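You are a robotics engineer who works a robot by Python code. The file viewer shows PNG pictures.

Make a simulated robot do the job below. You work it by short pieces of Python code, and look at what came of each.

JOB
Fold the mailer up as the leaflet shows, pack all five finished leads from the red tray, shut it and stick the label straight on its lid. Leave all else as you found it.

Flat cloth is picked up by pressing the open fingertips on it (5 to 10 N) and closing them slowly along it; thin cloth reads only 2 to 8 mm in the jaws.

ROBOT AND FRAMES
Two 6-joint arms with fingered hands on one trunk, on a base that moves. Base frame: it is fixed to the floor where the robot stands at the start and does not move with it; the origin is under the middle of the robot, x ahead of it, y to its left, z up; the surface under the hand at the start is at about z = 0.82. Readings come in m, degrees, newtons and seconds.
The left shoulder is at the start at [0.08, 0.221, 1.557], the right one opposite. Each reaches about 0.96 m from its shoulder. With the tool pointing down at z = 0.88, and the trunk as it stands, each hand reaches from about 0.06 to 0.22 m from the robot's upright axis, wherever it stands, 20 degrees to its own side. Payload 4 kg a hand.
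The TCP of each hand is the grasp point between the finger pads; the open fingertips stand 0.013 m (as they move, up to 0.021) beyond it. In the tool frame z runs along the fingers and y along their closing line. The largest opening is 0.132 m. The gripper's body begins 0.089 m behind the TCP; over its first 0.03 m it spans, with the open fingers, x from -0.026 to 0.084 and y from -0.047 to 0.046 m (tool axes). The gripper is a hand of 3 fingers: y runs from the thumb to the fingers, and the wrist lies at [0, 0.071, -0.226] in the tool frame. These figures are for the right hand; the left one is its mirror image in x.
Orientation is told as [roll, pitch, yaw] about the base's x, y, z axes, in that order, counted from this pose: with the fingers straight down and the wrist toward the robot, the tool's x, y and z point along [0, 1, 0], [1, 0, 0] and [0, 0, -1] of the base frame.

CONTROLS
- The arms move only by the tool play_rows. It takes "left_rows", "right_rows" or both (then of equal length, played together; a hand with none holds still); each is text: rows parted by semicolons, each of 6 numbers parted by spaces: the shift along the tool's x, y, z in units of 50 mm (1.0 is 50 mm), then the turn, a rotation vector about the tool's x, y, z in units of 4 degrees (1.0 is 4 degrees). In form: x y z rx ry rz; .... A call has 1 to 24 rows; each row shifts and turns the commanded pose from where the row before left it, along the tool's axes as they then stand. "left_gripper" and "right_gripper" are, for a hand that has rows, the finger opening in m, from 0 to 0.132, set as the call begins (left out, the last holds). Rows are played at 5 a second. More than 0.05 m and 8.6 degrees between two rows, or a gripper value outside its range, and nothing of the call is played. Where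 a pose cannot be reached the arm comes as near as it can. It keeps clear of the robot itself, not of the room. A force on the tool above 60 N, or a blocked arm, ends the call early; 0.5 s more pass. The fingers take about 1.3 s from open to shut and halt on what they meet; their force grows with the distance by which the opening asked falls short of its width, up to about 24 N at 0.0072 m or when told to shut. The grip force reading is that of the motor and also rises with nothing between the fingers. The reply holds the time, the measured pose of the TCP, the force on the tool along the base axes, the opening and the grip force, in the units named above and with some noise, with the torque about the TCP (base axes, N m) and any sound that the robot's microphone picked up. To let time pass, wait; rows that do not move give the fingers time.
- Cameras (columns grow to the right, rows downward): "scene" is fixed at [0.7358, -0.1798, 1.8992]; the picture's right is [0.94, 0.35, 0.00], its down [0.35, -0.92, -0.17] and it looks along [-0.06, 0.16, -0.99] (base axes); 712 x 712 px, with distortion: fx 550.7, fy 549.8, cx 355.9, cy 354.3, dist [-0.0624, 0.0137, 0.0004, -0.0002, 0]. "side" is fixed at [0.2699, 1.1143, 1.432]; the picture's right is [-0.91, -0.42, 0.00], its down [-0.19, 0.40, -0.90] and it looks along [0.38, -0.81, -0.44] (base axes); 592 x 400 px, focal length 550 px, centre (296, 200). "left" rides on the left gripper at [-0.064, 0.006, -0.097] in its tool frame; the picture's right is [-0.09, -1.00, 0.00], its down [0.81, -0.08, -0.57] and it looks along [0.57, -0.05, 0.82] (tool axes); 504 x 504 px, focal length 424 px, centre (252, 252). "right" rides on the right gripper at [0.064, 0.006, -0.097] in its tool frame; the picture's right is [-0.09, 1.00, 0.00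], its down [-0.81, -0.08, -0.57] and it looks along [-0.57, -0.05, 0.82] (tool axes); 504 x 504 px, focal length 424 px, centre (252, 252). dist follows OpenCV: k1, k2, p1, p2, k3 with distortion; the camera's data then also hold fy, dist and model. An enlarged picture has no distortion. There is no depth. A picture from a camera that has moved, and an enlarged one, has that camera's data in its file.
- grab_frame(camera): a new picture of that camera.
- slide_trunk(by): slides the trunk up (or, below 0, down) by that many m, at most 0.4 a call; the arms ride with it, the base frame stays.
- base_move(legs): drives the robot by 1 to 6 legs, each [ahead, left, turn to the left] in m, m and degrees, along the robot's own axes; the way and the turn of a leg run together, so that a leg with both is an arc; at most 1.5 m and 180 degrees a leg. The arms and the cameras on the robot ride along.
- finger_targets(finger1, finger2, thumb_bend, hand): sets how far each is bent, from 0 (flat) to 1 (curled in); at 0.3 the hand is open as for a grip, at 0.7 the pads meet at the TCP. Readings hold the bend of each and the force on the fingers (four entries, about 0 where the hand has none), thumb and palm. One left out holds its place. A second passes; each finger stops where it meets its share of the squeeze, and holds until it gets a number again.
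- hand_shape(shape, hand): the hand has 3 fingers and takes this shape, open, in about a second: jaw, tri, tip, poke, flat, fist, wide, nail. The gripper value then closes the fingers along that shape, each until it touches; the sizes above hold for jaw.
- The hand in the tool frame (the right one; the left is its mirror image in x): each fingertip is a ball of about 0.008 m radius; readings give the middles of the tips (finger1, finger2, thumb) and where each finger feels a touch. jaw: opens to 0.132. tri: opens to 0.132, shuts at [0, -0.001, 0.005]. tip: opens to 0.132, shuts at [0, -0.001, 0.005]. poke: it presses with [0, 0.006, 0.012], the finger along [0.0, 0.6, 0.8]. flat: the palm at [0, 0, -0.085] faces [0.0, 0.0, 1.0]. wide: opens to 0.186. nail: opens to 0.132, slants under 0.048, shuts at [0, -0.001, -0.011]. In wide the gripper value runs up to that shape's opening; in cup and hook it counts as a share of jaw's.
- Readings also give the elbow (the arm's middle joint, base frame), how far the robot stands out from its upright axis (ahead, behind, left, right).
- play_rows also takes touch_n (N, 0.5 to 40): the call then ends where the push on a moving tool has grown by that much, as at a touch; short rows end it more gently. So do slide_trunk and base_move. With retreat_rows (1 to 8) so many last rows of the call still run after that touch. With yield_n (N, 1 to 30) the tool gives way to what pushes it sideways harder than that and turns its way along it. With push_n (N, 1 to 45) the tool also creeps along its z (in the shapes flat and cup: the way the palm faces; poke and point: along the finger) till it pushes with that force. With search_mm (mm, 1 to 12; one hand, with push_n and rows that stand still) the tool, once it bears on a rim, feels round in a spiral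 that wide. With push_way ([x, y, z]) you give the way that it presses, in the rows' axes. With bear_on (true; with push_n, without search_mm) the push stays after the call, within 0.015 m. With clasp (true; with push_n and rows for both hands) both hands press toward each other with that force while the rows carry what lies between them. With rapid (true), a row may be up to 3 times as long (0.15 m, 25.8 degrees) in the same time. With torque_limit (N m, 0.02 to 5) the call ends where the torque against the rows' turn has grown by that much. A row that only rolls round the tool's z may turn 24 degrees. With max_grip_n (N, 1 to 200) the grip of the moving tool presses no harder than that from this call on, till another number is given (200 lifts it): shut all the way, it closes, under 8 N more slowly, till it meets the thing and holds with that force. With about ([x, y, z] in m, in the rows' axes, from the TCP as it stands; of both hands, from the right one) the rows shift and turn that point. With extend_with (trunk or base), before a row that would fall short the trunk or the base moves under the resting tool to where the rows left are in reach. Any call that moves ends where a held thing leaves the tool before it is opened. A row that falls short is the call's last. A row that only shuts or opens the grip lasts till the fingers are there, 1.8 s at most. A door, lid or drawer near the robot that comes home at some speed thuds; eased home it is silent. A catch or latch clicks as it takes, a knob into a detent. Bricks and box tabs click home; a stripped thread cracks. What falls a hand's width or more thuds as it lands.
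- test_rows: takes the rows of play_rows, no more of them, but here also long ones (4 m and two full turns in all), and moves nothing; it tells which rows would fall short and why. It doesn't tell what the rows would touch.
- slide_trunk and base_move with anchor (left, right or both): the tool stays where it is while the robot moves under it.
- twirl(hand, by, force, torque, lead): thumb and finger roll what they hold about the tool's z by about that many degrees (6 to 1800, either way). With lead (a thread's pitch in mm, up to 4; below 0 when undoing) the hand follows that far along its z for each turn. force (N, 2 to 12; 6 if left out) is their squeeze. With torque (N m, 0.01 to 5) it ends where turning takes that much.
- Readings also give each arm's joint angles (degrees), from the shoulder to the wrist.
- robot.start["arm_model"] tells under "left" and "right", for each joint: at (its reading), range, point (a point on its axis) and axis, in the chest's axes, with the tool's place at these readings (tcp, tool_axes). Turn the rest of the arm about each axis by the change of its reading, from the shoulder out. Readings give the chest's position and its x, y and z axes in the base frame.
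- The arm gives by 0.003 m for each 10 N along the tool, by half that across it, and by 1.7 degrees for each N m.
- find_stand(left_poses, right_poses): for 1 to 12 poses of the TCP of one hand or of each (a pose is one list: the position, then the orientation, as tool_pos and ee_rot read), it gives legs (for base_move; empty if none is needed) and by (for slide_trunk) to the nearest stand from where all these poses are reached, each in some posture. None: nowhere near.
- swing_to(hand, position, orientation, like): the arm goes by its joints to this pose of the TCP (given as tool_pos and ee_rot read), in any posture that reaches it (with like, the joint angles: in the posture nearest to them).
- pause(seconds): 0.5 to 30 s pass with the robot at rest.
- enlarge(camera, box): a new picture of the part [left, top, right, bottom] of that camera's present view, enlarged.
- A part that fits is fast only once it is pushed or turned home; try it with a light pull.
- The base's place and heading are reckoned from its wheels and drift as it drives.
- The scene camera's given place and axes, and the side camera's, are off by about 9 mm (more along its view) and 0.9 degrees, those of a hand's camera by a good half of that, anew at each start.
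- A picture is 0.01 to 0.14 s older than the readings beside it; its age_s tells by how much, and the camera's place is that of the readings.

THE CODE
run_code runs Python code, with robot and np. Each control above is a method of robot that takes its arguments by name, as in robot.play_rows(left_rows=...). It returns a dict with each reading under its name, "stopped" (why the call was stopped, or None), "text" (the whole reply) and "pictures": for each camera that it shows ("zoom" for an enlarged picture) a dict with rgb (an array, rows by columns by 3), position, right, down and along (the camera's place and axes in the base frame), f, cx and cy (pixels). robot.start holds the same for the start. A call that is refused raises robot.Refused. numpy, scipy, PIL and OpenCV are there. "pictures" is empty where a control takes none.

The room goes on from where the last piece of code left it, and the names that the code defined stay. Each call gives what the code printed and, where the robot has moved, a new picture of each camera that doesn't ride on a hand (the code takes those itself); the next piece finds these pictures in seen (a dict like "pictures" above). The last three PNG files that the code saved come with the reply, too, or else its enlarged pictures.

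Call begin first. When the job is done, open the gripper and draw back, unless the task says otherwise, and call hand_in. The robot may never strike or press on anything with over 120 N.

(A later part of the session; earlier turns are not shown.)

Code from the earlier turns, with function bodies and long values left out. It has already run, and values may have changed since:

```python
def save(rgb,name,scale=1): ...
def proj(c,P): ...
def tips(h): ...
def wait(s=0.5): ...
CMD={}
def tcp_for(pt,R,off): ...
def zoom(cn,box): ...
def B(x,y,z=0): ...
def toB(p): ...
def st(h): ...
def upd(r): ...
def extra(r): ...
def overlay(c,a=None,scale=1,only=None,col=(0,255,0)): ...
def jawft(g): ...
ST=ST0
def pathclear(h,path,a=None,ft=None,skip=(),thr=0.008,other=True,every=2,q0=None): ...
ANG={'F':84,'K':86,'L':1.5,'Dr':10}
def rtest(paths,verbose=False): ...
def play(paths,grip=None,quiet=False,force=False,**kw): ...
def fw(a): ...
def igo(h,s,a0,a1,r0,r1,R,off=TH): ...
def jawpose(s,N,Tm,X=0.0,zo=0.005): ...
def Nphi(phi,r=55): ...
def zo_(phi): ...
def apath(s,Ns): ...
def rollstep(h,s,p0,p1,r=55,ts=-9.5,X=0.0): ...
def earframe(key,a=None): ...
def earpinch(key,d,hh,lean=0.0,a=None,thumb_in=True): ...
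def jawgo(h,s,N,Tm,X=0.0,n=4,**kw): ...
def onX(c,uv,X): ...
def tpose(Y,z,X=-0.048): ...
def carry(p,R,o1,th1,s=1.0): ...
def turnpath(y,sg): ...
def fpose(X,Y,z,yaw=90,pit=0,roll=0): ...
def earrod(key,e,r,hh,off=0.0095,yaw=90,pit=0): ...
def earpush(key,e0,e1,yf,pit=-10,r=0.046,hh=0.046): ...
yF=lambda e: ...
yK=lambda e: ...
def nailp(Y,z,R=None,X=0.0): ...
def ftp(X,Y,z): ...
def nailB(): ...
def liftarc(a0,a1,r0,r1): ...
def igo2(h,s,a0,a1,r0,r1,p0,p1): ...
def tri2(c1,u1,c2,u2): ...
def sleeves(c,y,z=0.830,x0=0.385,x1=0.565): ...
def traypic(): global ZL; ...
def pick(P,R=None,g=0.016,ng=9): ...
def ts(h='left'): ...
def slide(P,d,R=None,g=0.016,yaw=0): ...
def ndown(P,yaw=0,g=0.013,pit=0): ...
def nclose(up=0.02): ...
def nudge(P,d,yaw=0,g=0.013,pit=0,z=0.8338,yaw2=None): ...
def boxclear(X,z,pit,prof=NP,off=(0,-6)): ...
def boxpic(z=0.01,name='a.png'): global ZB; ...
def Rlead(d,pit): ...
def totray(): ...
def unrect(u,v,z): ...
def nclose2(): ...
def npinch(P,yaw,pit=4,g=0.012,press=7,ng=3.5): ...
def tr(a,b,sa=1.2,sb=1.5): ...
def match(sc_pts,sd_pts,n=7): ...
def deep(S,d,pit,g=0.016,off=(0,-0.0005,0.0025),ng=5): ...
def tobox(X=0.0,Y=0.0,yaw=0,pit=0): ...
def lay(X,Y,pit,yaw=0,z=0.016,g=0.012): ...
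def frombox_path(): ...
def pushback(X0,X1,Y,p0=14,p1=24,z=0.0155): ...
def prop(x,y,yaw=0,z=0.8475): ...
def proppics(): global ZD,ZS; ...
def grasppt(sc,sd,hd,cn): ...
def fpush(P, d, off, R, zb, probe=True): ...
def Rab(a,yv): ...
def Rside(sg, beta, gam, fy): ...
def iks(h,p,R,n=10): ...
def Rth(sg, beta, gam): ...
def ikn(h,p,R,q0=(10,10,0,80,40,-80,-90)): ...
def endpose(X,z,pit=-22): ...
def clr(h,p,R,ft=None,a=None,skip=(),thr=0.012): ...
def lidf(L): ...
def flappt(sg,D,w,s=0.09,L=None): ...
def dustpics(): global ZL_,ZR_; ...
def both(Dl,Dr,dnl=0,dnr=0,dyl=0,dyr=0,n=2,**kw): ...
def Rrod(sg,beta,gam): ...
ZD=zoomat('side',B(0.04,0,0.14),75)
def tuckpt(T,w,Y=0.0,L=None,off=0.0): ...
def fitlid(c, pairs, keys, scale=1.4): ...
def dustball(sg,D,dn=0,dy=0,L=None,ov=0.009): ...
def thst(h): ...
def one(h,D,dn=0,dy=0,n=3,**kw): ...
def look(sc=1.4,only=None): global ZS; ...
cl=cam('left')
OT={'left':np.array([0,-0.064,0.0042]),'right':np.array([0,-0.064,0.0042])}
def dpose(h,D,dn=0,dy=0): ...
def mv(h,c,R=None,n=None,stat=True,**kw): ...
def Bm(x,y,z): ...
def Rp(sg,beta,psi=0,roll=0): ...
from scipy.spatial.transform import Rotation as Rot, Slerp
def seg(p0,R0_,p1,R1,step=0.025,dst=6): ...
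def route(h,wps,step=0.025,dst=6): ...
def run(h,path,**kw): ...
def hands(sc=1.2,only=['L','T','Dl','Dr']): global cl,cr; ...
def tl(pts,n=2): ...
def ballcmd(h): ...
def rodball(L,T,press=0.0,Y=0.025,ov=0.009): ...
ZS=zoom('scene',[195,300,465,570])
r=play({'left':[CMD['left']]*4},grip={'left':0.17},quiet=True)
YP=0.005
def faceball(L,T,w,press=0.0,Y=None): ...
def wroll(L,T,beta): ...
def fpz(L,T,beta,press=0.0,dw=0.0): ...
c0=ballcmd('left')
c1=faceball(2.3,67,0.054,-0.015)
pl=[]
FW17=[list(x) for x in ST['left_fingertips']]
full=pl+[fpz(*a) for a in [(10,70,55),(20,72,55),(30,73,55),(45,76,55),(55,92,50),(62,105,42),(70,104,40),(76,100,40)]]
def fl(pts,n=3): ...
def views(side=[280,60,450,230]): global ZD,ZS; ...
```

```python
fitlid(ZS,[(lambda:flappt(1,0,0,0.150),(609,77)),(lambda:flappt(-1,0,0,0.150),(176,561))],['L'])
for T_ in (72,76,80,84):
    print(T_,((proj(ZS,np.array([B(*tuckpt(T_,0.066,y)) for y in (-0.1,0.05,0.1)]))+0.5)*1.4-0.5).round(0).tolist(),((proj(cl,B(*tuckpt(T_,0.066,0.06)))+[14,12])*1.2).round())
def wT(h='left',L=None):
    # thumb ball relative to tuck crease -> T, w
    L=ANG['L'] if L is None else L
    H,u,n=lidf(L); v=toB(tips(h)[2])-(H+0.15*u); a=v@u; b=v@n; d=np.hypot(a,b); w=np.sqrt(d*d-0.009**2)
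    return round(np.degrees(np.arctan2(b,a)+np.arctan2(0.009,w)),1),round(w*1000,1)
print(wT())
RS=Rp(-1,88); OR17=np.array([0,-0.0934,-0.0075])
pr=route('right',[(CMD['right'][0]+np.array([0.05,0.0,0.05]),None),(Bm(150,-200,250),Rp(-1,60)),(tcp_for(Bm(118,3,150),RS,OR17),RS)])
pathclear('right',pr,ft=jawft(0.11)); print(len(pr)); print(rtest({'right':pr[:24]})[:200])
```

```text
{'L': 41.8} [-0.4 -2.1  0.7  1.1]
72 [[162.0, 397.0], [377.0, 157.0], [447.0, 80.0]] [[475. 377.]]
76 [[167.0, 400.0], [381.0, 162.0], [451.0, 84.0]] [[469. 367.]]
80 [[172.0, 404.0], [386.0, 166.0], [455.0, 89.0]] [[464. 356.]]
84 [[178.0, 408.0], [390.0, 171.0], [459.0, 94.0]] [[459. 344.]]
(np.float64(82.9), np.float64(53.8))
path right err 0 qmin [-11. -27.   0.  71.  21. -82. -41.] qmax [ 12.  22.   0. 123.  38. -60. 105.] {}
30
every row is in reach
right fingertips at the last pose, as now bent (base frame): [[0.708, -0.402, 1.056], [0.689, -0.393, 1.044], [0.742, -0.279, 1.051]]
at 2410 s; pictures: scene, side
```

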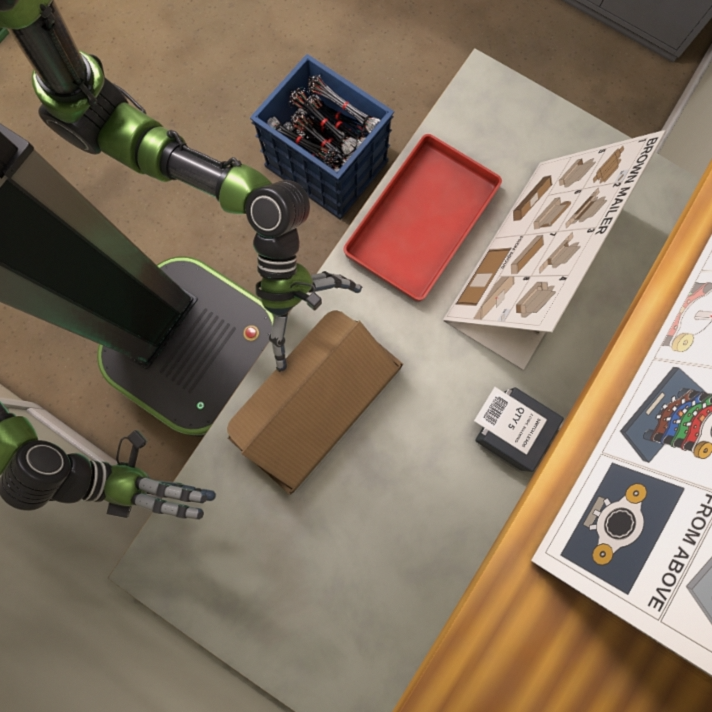

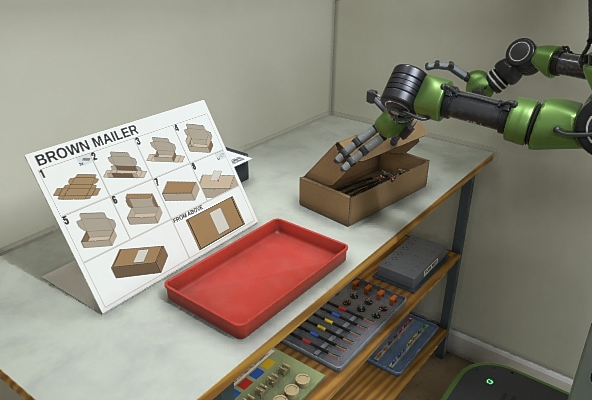

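```python
for L_,T_,w_,pr_ in [(34,78,0.054,0.001),(24,76,0.055,0.0),(14,73,0.056,0.0),(8,70,0.054,-0.004),(5,66,0.050,-0.012)]:
    mv('left',faceball(L_,T_,w_,pr_),n=3,stat=False); print(L_,end=' '); thst('left')
ANG['L'],ANG['T']=10,70
views()
```

```text
34 l th [-58.5, 2.7, 189.0] F [-0.2 -0.2  1.2] ff [0.1, 0.0] 1.6 n [2.4, -0.6, -6.7] tool [1.9, -1.2, 6.9]
24 l th [-38.8, 3.3, 213.9] F [-1.3 -1.   1.5] ff [0.1, 0.0] 1.4 n [1.1, -0.5, -9.2] tool [4.2, 0.1, 6.7]
14 l th [-12.1, 1.0, 233.4] F [-0.6 -0.2 -0.8] ff [0.0, 0.0] 0.0 
8 l th [8.0, 2.5, 247.1] F [ 0.6 -0.5 -0.5] ff [0.0, 0.0] 0.1 
5 l th [25.9, 0.9, 259.1] F [-0.3 -0.  -0.1] ff [0.0, 0.0] 0.0
at 2418 s; pictures: scene, side, c.png, a.png, b.png
```

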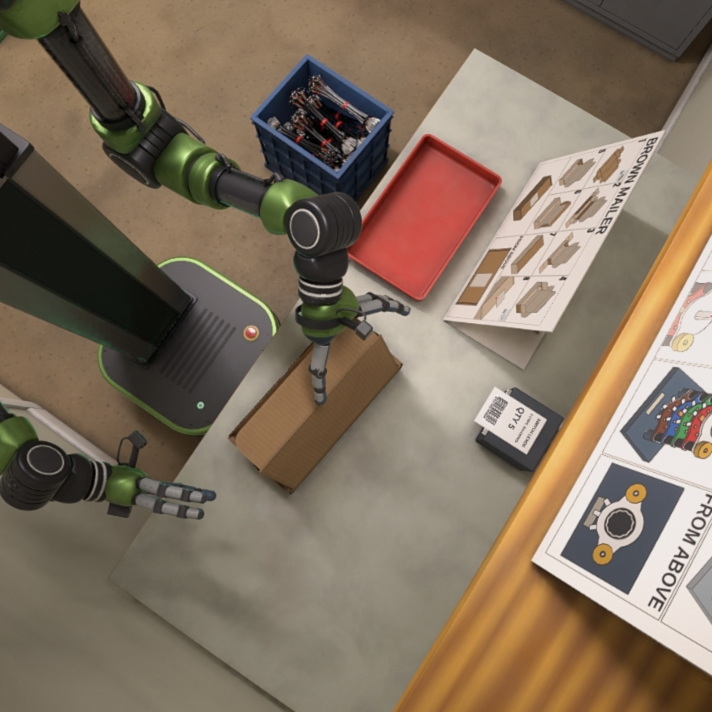

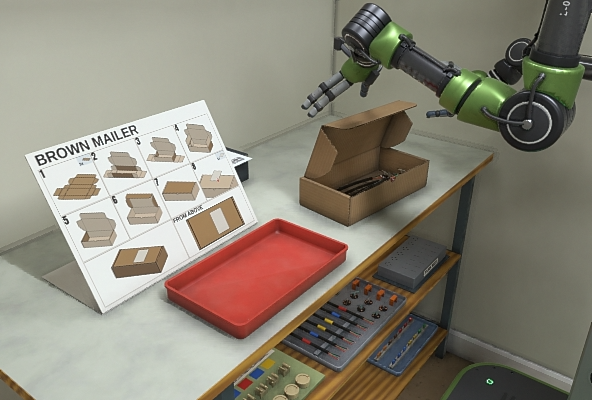

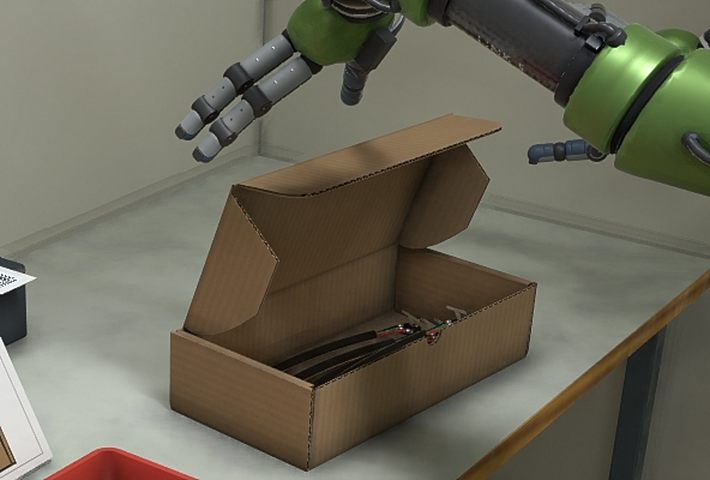

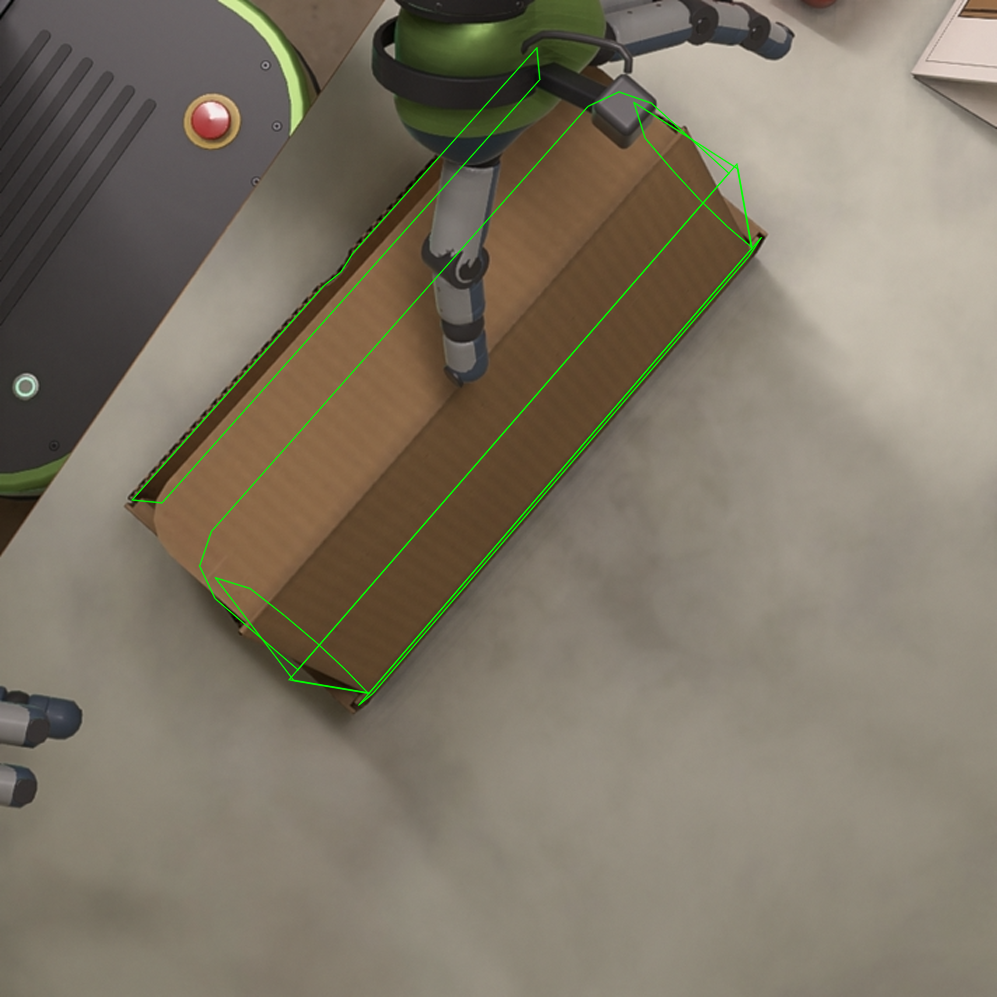

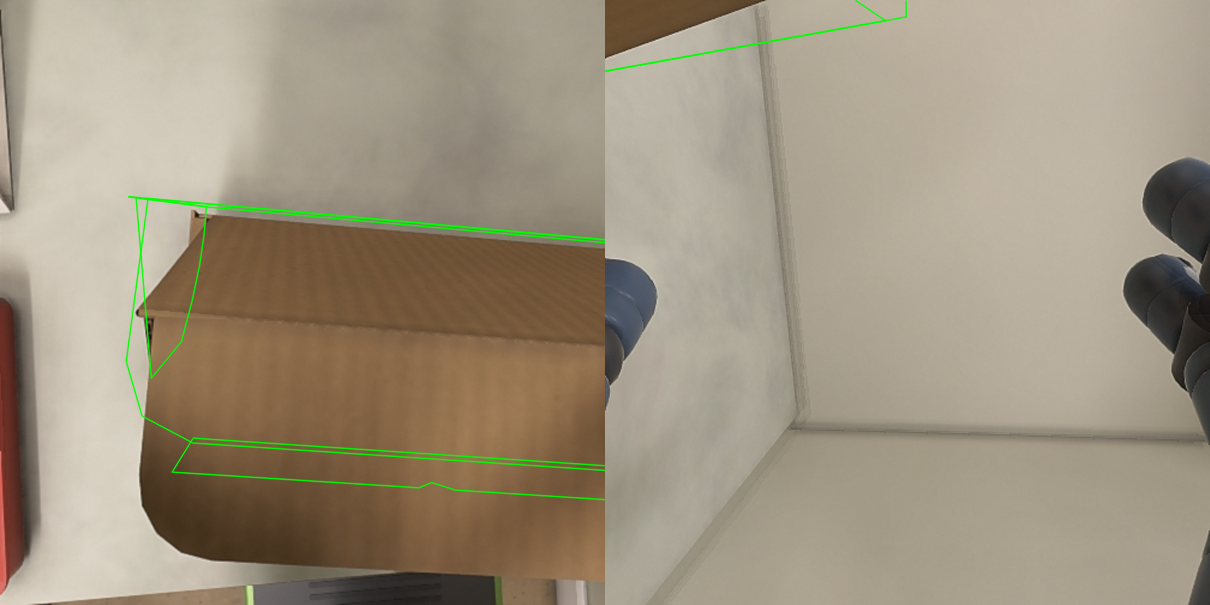

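```python
fitlid(ZS,[(lambda:flappt(1,0,0,0.150),(686,127)),(lambda:flappt(-1,0,0,0.150),(241,632))],['L'])
ANG['T']=70
for T_ in (64,68,72,76):
    print(T_,((proj(cl,B(*tuckpt(T_,0.066,0.06)))+[14,12])*1.2).round())
pr=route('right',[(CMD['right'][0]+np.array([0.04,-0.01,0.05]),None),(Bm(150,-225,250),Rp(-1,60)),(tcp_for(Bm(118,3,150),RS,OR17),RS)])
res=pathclear('right',pr,ft=jawft(0.11),thr=0.015,every=1); print(len(pr))
if not res:
    run('right',pr)
    r=upd(robot.hand_shape(shape='wide',hand='right')); print(extra(r))
    r=play({'right':[CMD['right']]*4},grip={'right':0.17},quiet=True); print(extra(r)); wait(0.5)
    print(ST['right_fingertips'],ST['right_joint angles']); OT['right']=np.array(ST['right_fingertips'][2]); OT['right'][0]=0
    st('right'); views()
```

```text
{'L': 21.5} [-0.1 -1.6  0.5  0.9]
64 [[418. 556.]]
68 [[415. 549.]]
72 [[411. 542.]]
76 [[408. 535.]]
path right err 0 qmin [-10. -28.   0.  72.  23. -84. -43.] qmax [ 14.  22.   0. 124.  39. -60. 106.] {}
31


[[0.0129, 0.0925, -0.0065], [-0.0117, 0.0931, -0.0067], [-0.0006, -0.0933, -0.0082]] [-10.7, 21.2, 0.0, 73.9, 37.4, -80.7, 106.3]
r tips [[129.8, -183.4, 149.7], [105.2, -183.9, 149.1], [116.8, 2.5, 150.6]] F [ 0.1 -0.3 -0.5] ff [0.0, 0.0, 0.1, 0.0, 0.0, 0.1] touch None
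at 2428 s; pictures: scene, side, c.png, a.png, b.png
```

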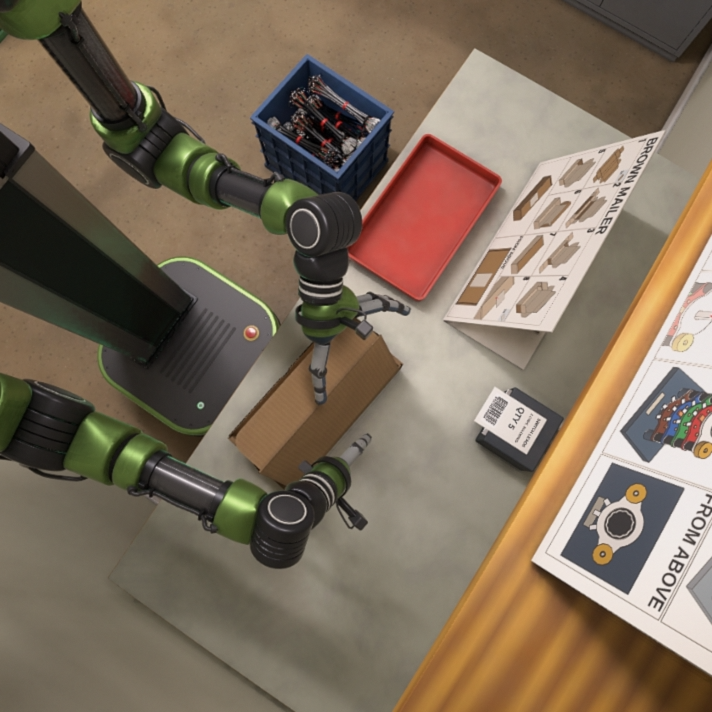

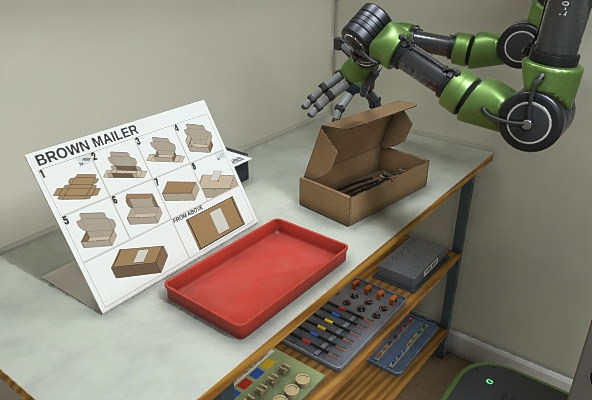

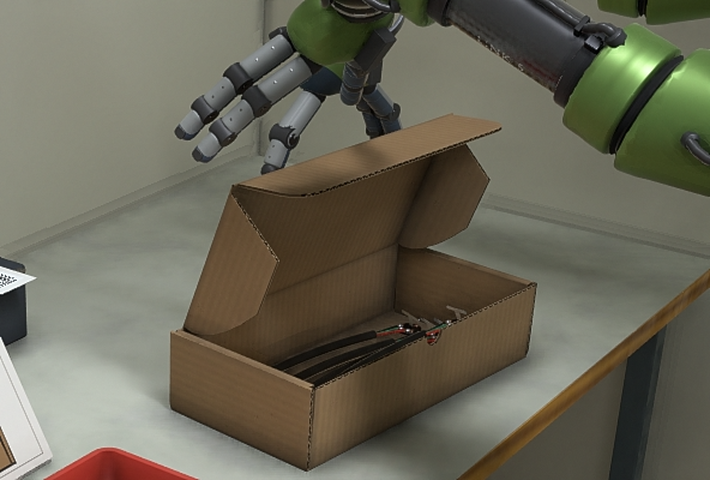

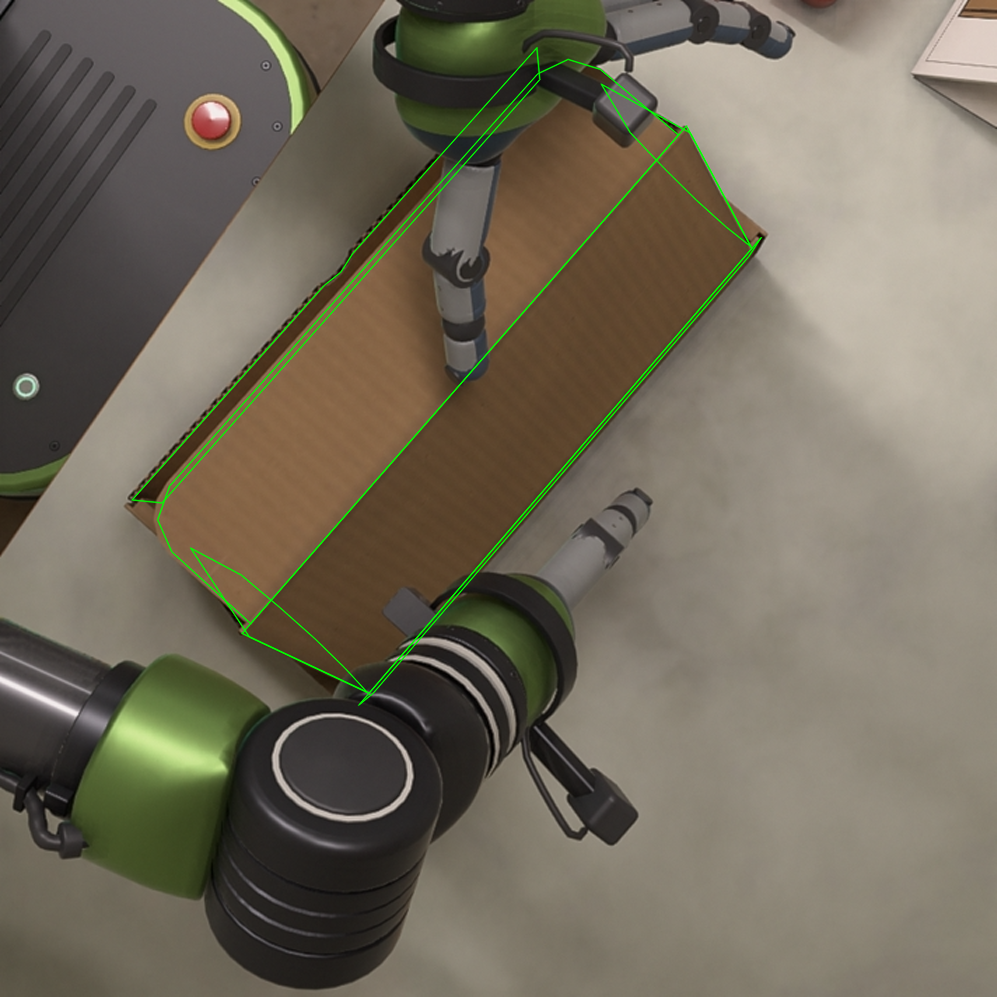

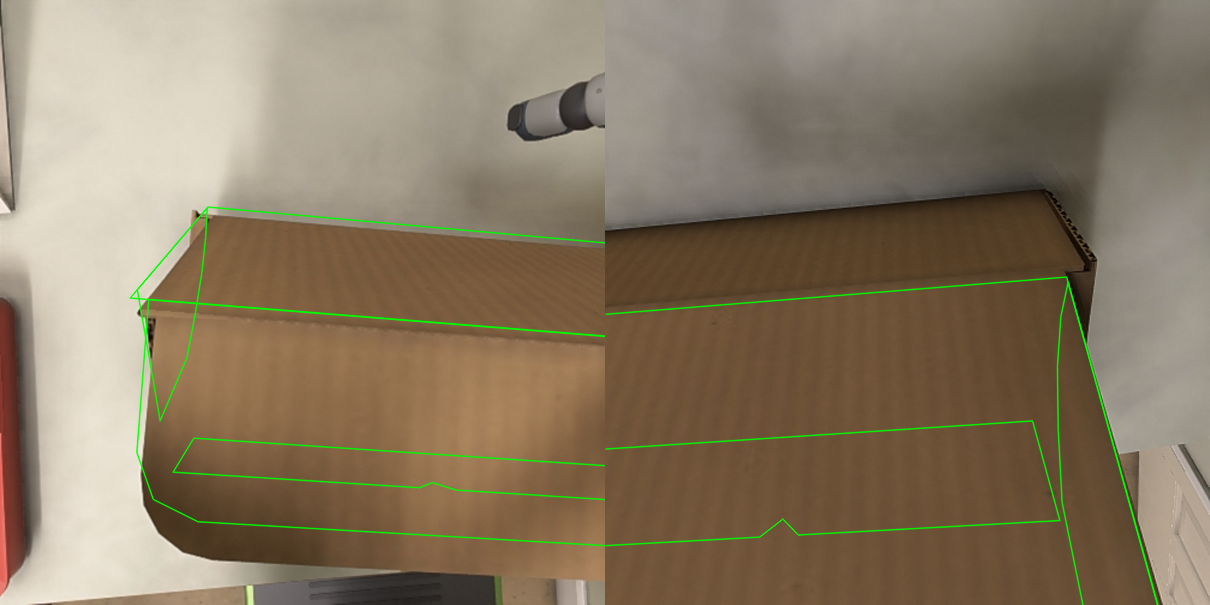

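```python
FR17=[list(x) for x in ST['right_fingertips']]
L_save=ANG['L']
for b_ in (88,96):
  for X_ in (89,110):
    for L_ in (21.5,35,42,50):
        ANG['L']=L_; R=Rp(-1,b_)
        print(b_,X_,L_,clr('right',tcp_for(Bm(X_,3,61),R,OT['right']),R,ft=FR17,thr=0.015))
ANG['L']=L_save
```

```text
88 89 21.5 ({'f1mid/K': 11, 'f1dist/K': 12, 'thdist/K': 2, 'thTIP/K': 2, 'f1prox/L': 3, 'f1mid/L': 4, 'thprox/L': 7, 'thdist/L': 2, 'thTIP/L': 9, 'palm/L': 10, 'acc/L': -2, 'f1mid/eKr': 13, 'f1dist/eKr': 13, 'f1prox/Dr': 3, 'f1mid/Dr': 4, 'f1mid/Sr': 8, 'f1dist/Sr': 9, 'f1mid/Ir': 13}, [-12, 19, 0, 61, 40, -69, 98], 0.0)
88 89 35 ({'f1mid/K': 11, 'f1dist/K': 12, 'thdist/K': 2, 'thTIP/K': 2, 'f1prox/L': 10, 'f1mid/L': 10, 'thprox/L': 12, 'thdist/L': 2, 'thTIP/L': 9, 'f1mid/eKr': 13, 'f1dist/eKr': 13, 'f1prox/Dr': 10, 'f1mid/Dr': 10, 'f1mid/Sr': 8, 'f1dist/Sr': 9, 'f1mid/Ir': 13}, [-12, 19, 0, 61, 40, -69, 98], 0.0)
88 89 42 ({'f1mid/K': 11, 'f1dist/K': 12, 'thdist/K': 2, 'thTIP/K': 2, 'f1prox/L': 13, 'f1mid/L': 12, 'thprox/L': 14, 'thdist/L': 2, 'thTIP/L': 9, 'f1mid/eKr': 13, 'f1dist/eKr': 13, 'f1prox/Dr': 13, 'f1mid/Dr': 12, 'f1mid/Sr': 8, 'f1dist/Sr': 9, 'f1mid/Ir': 13}, [-12, 19, 0, 61, 40, -69, 98], 0.0)
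88 89 50 ({'f1mid/K': 11, 'f1dist/K': 12, 'thdist/K': 2, 'thTIP/K': 2, 'f1mid/L': 14, 'thdist/L': 2, 'thTIP/L': 9, 'f1mid/eKr': 13, 'f1dist/eKr': 13, 'f1mid/Dr': 14, 'f1mid/Sr': 8, 'f1dist/Sr': 9, 'f1mid/Ir': 13}, [-12, 19, 0, 61, 40, -69, 98], 0.0)
88 110 21.5 ({}, [-11, 23, 0, 55, 41, -68, 95], 0.0)
88 110 35 ({}, [-11, 23, 0, 55, 41, -68, 95], 0.0)
88 110 42 ({}, [-11, 23, 0, 55, 41, -68, 95], 0.0)
88 110 50 ({}, [-11, 23, 0, 55, 41, -68, 95], 0.0)
96 89 21.5 ({'f1mid/K': 12, 'f1dist/K': 13, 'thdist/K': 4, 'thTIP/K': 2, 'f1prox/L': 10, 'f1mid/L': 10, 'thprox/L': 13, 'thdist/L': 4, 'thTIP/L': 9, 'acc/L': 13, 'f1mid/eKr': 14, 'f1dist/eKr': 14, 'f1prox/Dr': 10, 'f1mid/Dr': 10, 'f1mid/Sr': 9, 'f1dist/Sr': 9, 'f1mid/Ir': 15}, [-11, 25, 0, 52, 42, -73, 99], 0.0)
96 89 35 ({'f1mid/K': 12, 'f1dist/K': 13, 'thdist/K': 4, 'thTIP/K': 2, 'f1mid/L': 14, 'thdist/L': 4, 'thTIP/L': 9, 'f1mid/eKr': 14, 'f1dist/eKr': 14, 'f1mid/Dr': 14, 'f1mid/Sr': 9, 'f1dist/Sr': 9, 'f1mid/Ir': 15}, [-11, 25, 0, 52, 42, -73, 99], 0.0)
96 89 42 ({'f1mid/K': 12, 'f1dist/K': 13, 'thdist/K': 4, 'thTIP/K': 2, 'thdist/L': 4, 'thTIP/L': 9, 'f1mid/eKr': 14, 'f1dist/eKr': 14, 'f1mid/Sr': 9, 'f1dist/Sr': 9, 'f1mid/Ir': 15}, [-11, 25, 0, 52, 42, -73, 99], 0.0)
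96 89 50 ({'f1mid/K': 12, 'f1dist/K': 13, 'thdist/K': 4, 'thTIP/K': 2, 'thdist/L': 4, 'thTIP/L': 9, 'f1mid/eKr': 14, 'f1dist/eKr': 14, 'f1mid/Sr': 9, 'f1dist/Sr': 9, 'f1mid/Ir': 15}, [-11, 25, 0, 52, 42, -73, 99], 0.0)
96 110 21.5 ({}, [-10, 30, 0, 44, 42, -71, 96], 0.0)
96 110 35 ({}, [-10, 30, 0, 44, 42, -71, 96], 0.0)
96 110 42 ({}, [-10, 30, 0, 44, 42, -71, 96], 0.0)
96 110 50 ({}, [-10, 30, 0, 44, 42, -71, 96], 0.0)
at 2428 s; pictures: none, as the robot has not moved
```

```python
RS=Rp(-1,96,roll=-5)
print(clr('right',tcp_for(Bm(88,3,62),RS,OT['right']),RS,ft=FR17,thr=0.015))
mv('right',Bm(108,3,64),RS,stat=False)
mv('right',Bm(94,3,62),stat=False); thst('right')
for X_ in np.arange(92.5,85,-1.2):
    mv('right',Bm(X_,3,62),n=1,stat=False); print(round(X_,1),end=' '); thst('right')
    if ST['right_finger forces'][4]>0.25: break
hands(only=['K','L','T','Dl','Dr'])
```

```text
({'thdist/K': 3, 'thTIP/K': 1, 'thprox/L': 15, 'thdist/L': 4, 'thTIP/L': 7}, [-10, 28, 0, 47, 42, -75, 94], 0.0)
r th [95.7, 0.9, 62.1] F [-0.1  0.6  0. ] ff [0.0, 0.0] 0.0 
92.5 r th [94.1, 1.3, 60.1] F [-0.6 -0.2  0.5] ff [0.0, 0.1] 0.1 
91.3 r th [91.8, 2.3, 60.3] F [ 0.1 -0.6  0.7] ff [0.1, 0.0] 0.0 
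90.1 r th [91.9, 2.1, 60.2] F [ 0.   0.5 -1.1] ff [0.0, 0.1] 0.0 
88.9 r th [90.7, 0.4, 59.8] F [-0.2 -0.2  0.2] ff [0.0, 0.0] 0.1 
87.7 r th [89.2, 0.5, 60.3] F [ 0.3  1.1 -0.1] ff [0.0, 0.1] 0.0 
86.5 r th [88.5, 0.6, 61.0] F [ 1.3 -0.8 -0.1] ff [0.1, 0.1] 0.0 
85.3 r th [87.0, 2.5, 60.2] F [ 0.8 -0.4  0.1] ff [0.1, 0.0] 0.4 n [-7.7, 0.2, 0.6] tool [-7.4, -2.3, 1.3]
at 2439 s; pictures: scene, side, b.png
```

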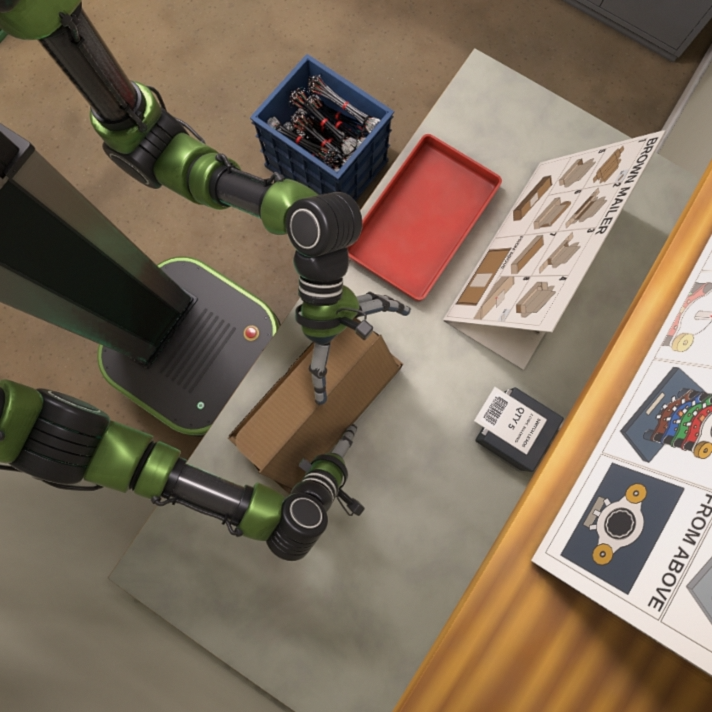

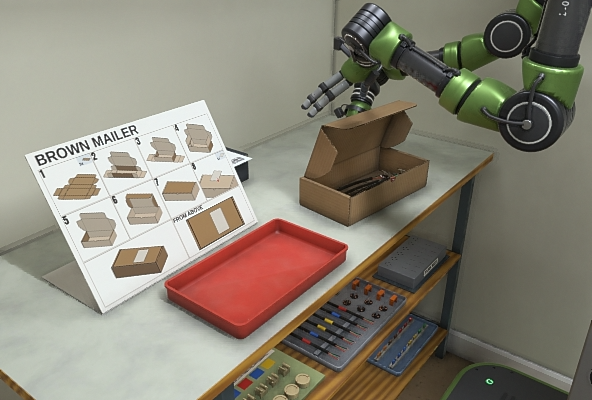

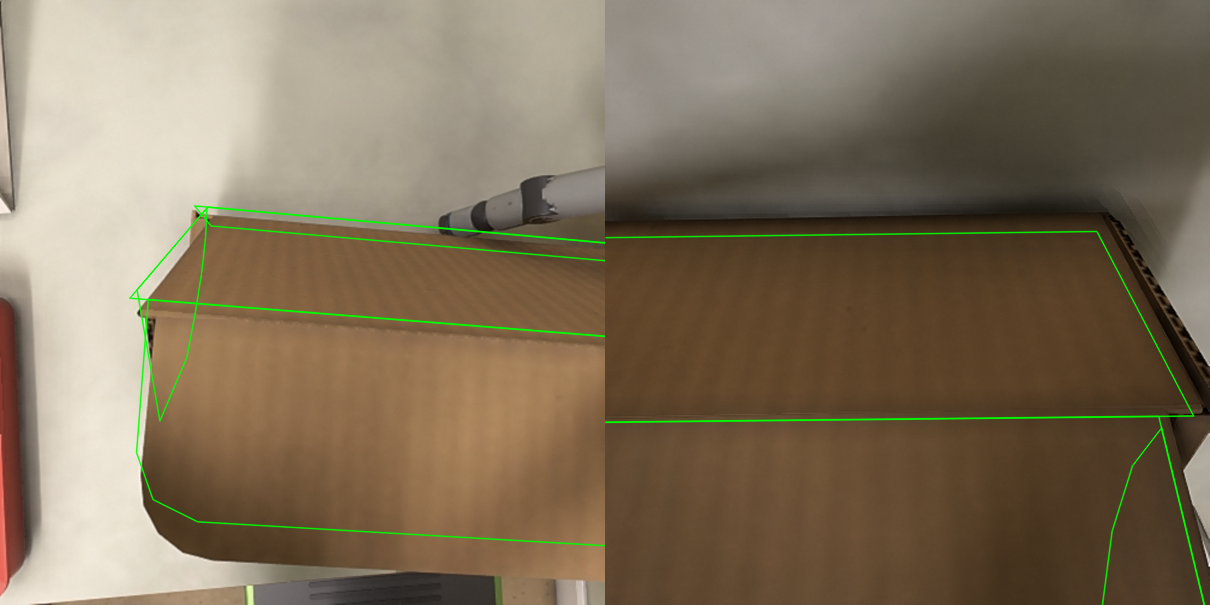

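```python
W0=0.047
def wroll(L,T,beta): return W0-0.0085*np.radians((L+T-89.5)+(beta-55))
OFF={'left':np.zeros(3),'right':np.zeros(3)}
SB=np.array([87.0,2,60.3]); SC=np.array([85.3,3,62])
def cstep(L,T,beta,n=3,dw=0.0,gain=0.7):
    tgt=faceball(L,T,wroll(L,T,beta)+dw,0.001); R=Rp(1,beta)
    c0=ballcmd('left'); c1=tgt+OFF['left']; sl=Slerp([0,1],Rot.from_matrix([CMD['left'][1],R]))
    r0=ballcmd('right'); r1=Bm(*SC)+OFF['right']
    P={'left':[],'right':[]}
    for i in range(n):
        t=(i+1)/n; Ri=sl(t).as_matrix(); P['left'].append((tcp_for(c0+(c1-c0)*t,Ri,OT['left']),Ri)); P['right'].append((tcp_for(r0+(r1-r0)*t,RS,OT['right']),RS))
    r=play(P,quiet=True); e=extra(r)
    if e: print(e)
    wait(0.5)
    ex=Bm(1000,0,0)-Bm(0,0,0)
    el=tgt-tips('left')[2]; ey=Bm(0,1000,0)-Bm(0,0,0); el=el-ey*(el@ey)
    OFF['left']=np.clip(OFF['left']+gain*el,-0.008,0.008)
    er=(SB[0]-toB(tips('right')[2])[0]*1000)/1000
    OFF['right']=ex*np.clip(OFF['right']@ex+gain*er,-0.007,0.0)
    ANG['L'],ANG['T']=L,T
    print((L,T),'tgt',(toB(tgt)*1000).round(1)); thst('left'); thst('right')
YP=0.004
mv('left',faceball(21.5,68,W0,-0.012),stat=False)
mv('left',faceball(21.5,68,W0,0.0),stat=False); thst('left')
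for a in [(25,75,55),(31,82,55),(38,88,55)]: cstep(*a)
views()
```

```text
l th [-22.9, 2.3, 223.1] F [0.  0.2 1. ] ff [0.0, 0.1] 1.2 n [-1.0, -0.4, -6.2] tool [5.0, 0.5, 5.6]
(25, 75) tgt [-31.3   4.  212.9]
l th [-31.6, 1.1, 214.1] F [-0.4  0.4  1.3] ff [0.1, 0.1] 1.8 n [2.0, 0.4, -6.5] tool [2.6, -0.2, 5.4]
r th [87.9, 1.8, 62.2] F [ 1.4  0.1 -0.3] ff [0.0, 0.0] 0.5 n [-8.7, -0.6, -0.4] tool [-7.9, -0.7, 0.6]
(31, 82) tgt [-42.5   4.  195.9]
l th [-43.7, 0.7, 195.4] F [-1.2 -0.5  2.5] ff [0.0, 0.1] 3.0 n [2.7, 0.5, -6.3] tool [1.6, -1.9, 5.9]
r th [86.9, 1.4, 60.6] F [ 0.8  1.5 -0.3] ff [0.0, 0.0] 0.7 n [-9.0, -0.4, 0.6] tool [-8.6, -0.2, 1.5]
(38, 88) tgt [-53.    4.  177.3]
l th [-51.7, 1.2, 177.5] F [-2.7  0.2  3.5] ff [0.0, 0.0] 3.7 n [4.7, -1.0, -5.8] tool [-0.3, -1.1, 6.2]
r th [86.5, 2.0, 62.6] F [ 1.3 -1.   0.2] ff [0.0, 0.0] 0.9 n [-8.5, 0.3, 0.2] tool [-8.6, -1.6, -0.3]
at 2448 s; pictures: scene, side, c.png, a.png, b.png
```

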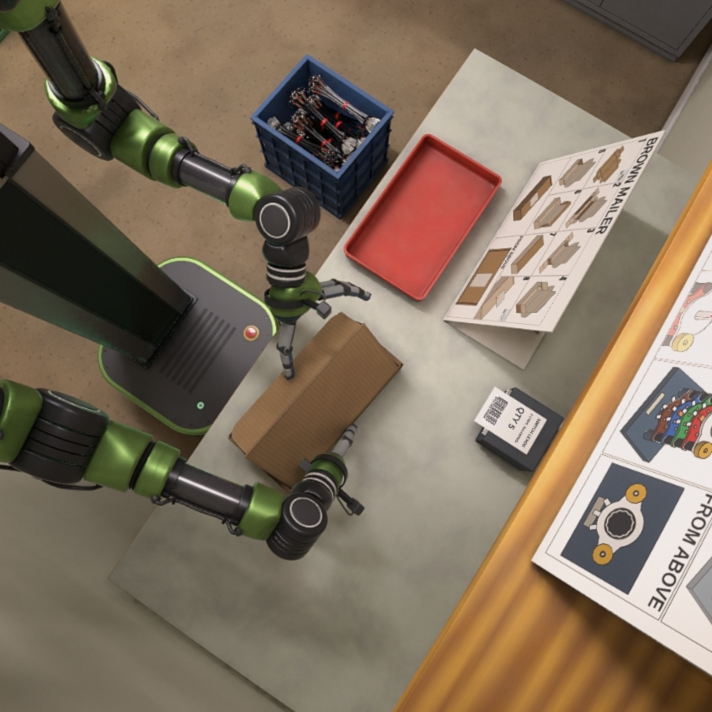

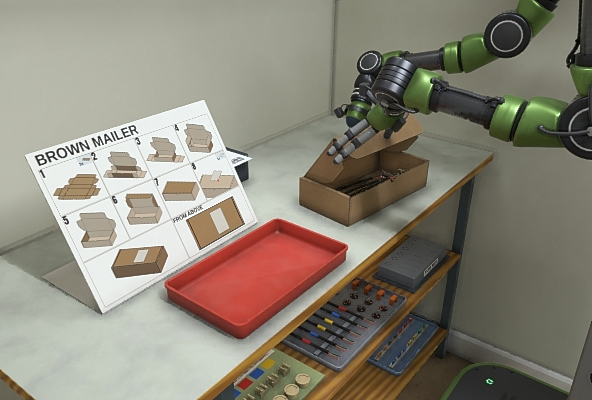

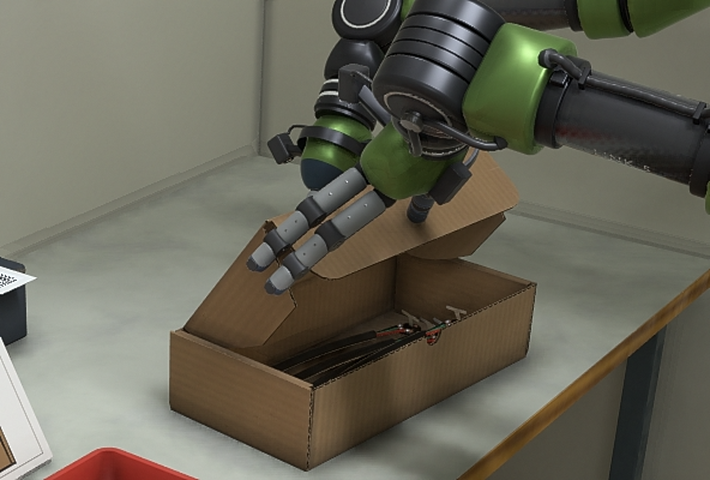

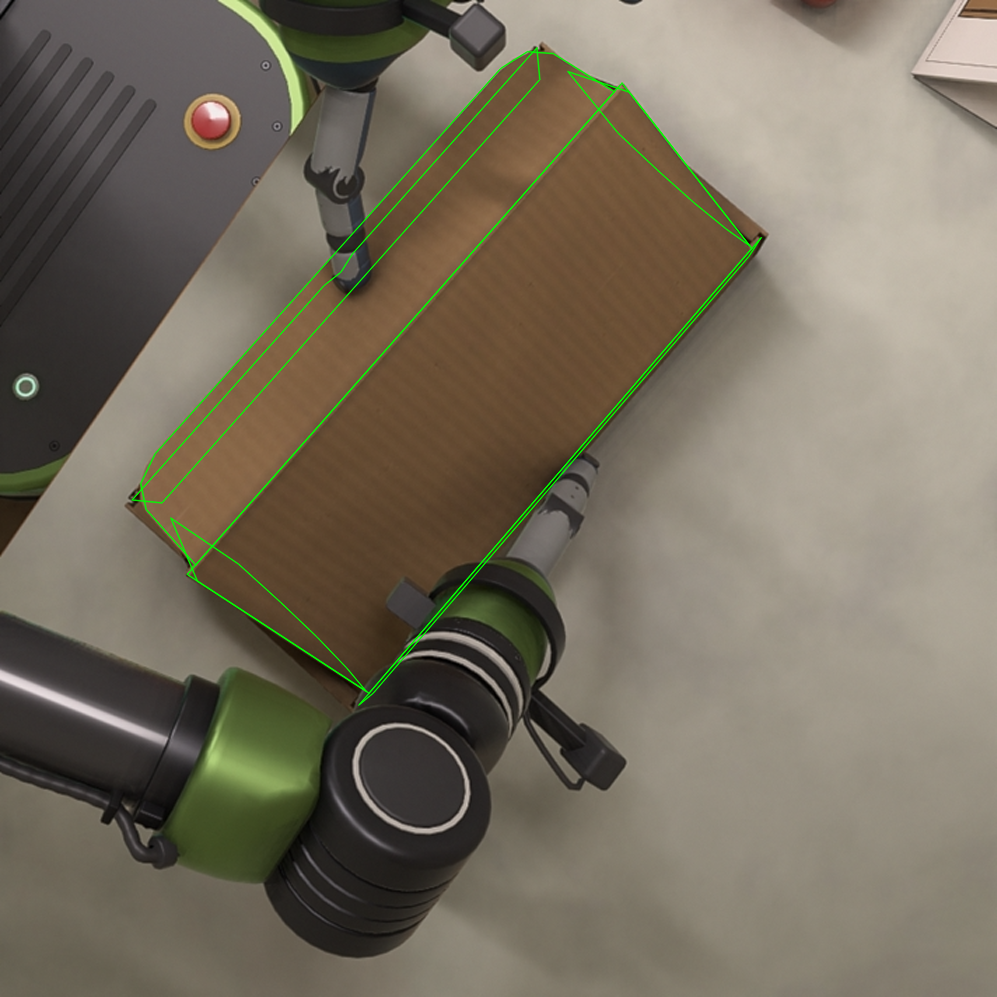

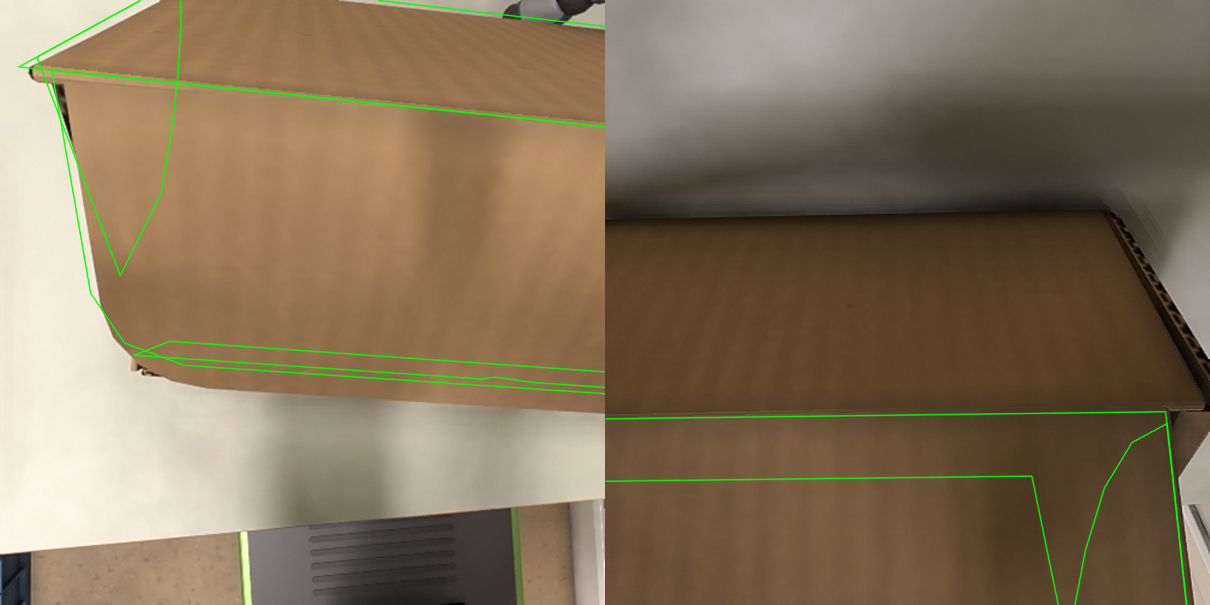

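```python
for a in [(45,95,55),(51,101,52),(57,106,48),(60.5,107,45)]: cstep(*a)
views(side=[310,120,440,230])
```

```text
(45, 95) tgt [-60.2   4.  158. ]
l th [-59.8, 2.0, 158.5] F [-3.1  0.1  3.4] ff [0.0, 0.0] 4.9 n [4.6, 0.9, -4.1] tool [-1.4, -0.3, 5.7]
r th [86.5, 2.0, 62.7] F [-0.2  0.  -0.5] ff [0.0, 0.0] 1.0 n [-7.9, 0.7, -0.5] tool [-7.9, -1.9, 0.3]
(51, 101) tgt [-64.3   4.  141.4]
l th [-65.2, 1.3, 142.2] F [-3.3  0.9  2.3] ff [0.0, 0.0] 4.1 n [6.5, 0.1, -4.3] tool [-2.0, -0.4, 6.0]
r th [86.7, 2.5, 62.5] F [ 1.8 -0.8 -0.1] ff [0.0, 0.0] 1.9 n [-8.6, 0.9, -0.7] tool [-8.6, -2.1, 0.6]
(57, 106) tgt [-67.3   4.  125.4]
l th [-69.1, 3.1, 124.7] F [-4.6  0.2  3.1] ff [0.1, 0.0] 5.1 n [7.1, -0.4, -2.9] tool [-3.2, -0.5, 5.9]
r th [87.0, 2.8, 61.2] F [ 3.2 -0.7  0. ] ff [0.0, 0.0] 2.7 n [-6.8, 0.6, 0.1] tool [-7.2, -1.9, 1.1]
(60.5, 107) tgt [-69.4   4.  116.4]
l th [-70.2, 0.7, 116.5] F [-4.1  0.1  3.2] ff [0.1, 0.0] 4.7 n [6.6, 0.5, -1.8] tool [-3.2, 0.2, 4.7]
r th [88.0, 2.5, 62.0] F [ 2.3 -0.2 -0.1] ff [0.0, 0.1] 2.7 n [-8.0, 0.9, -0.5] tool [-7.5, -2.1, 0.7]
at 2454 s; pictures: scene, side, c.png, a.png, b.png
```

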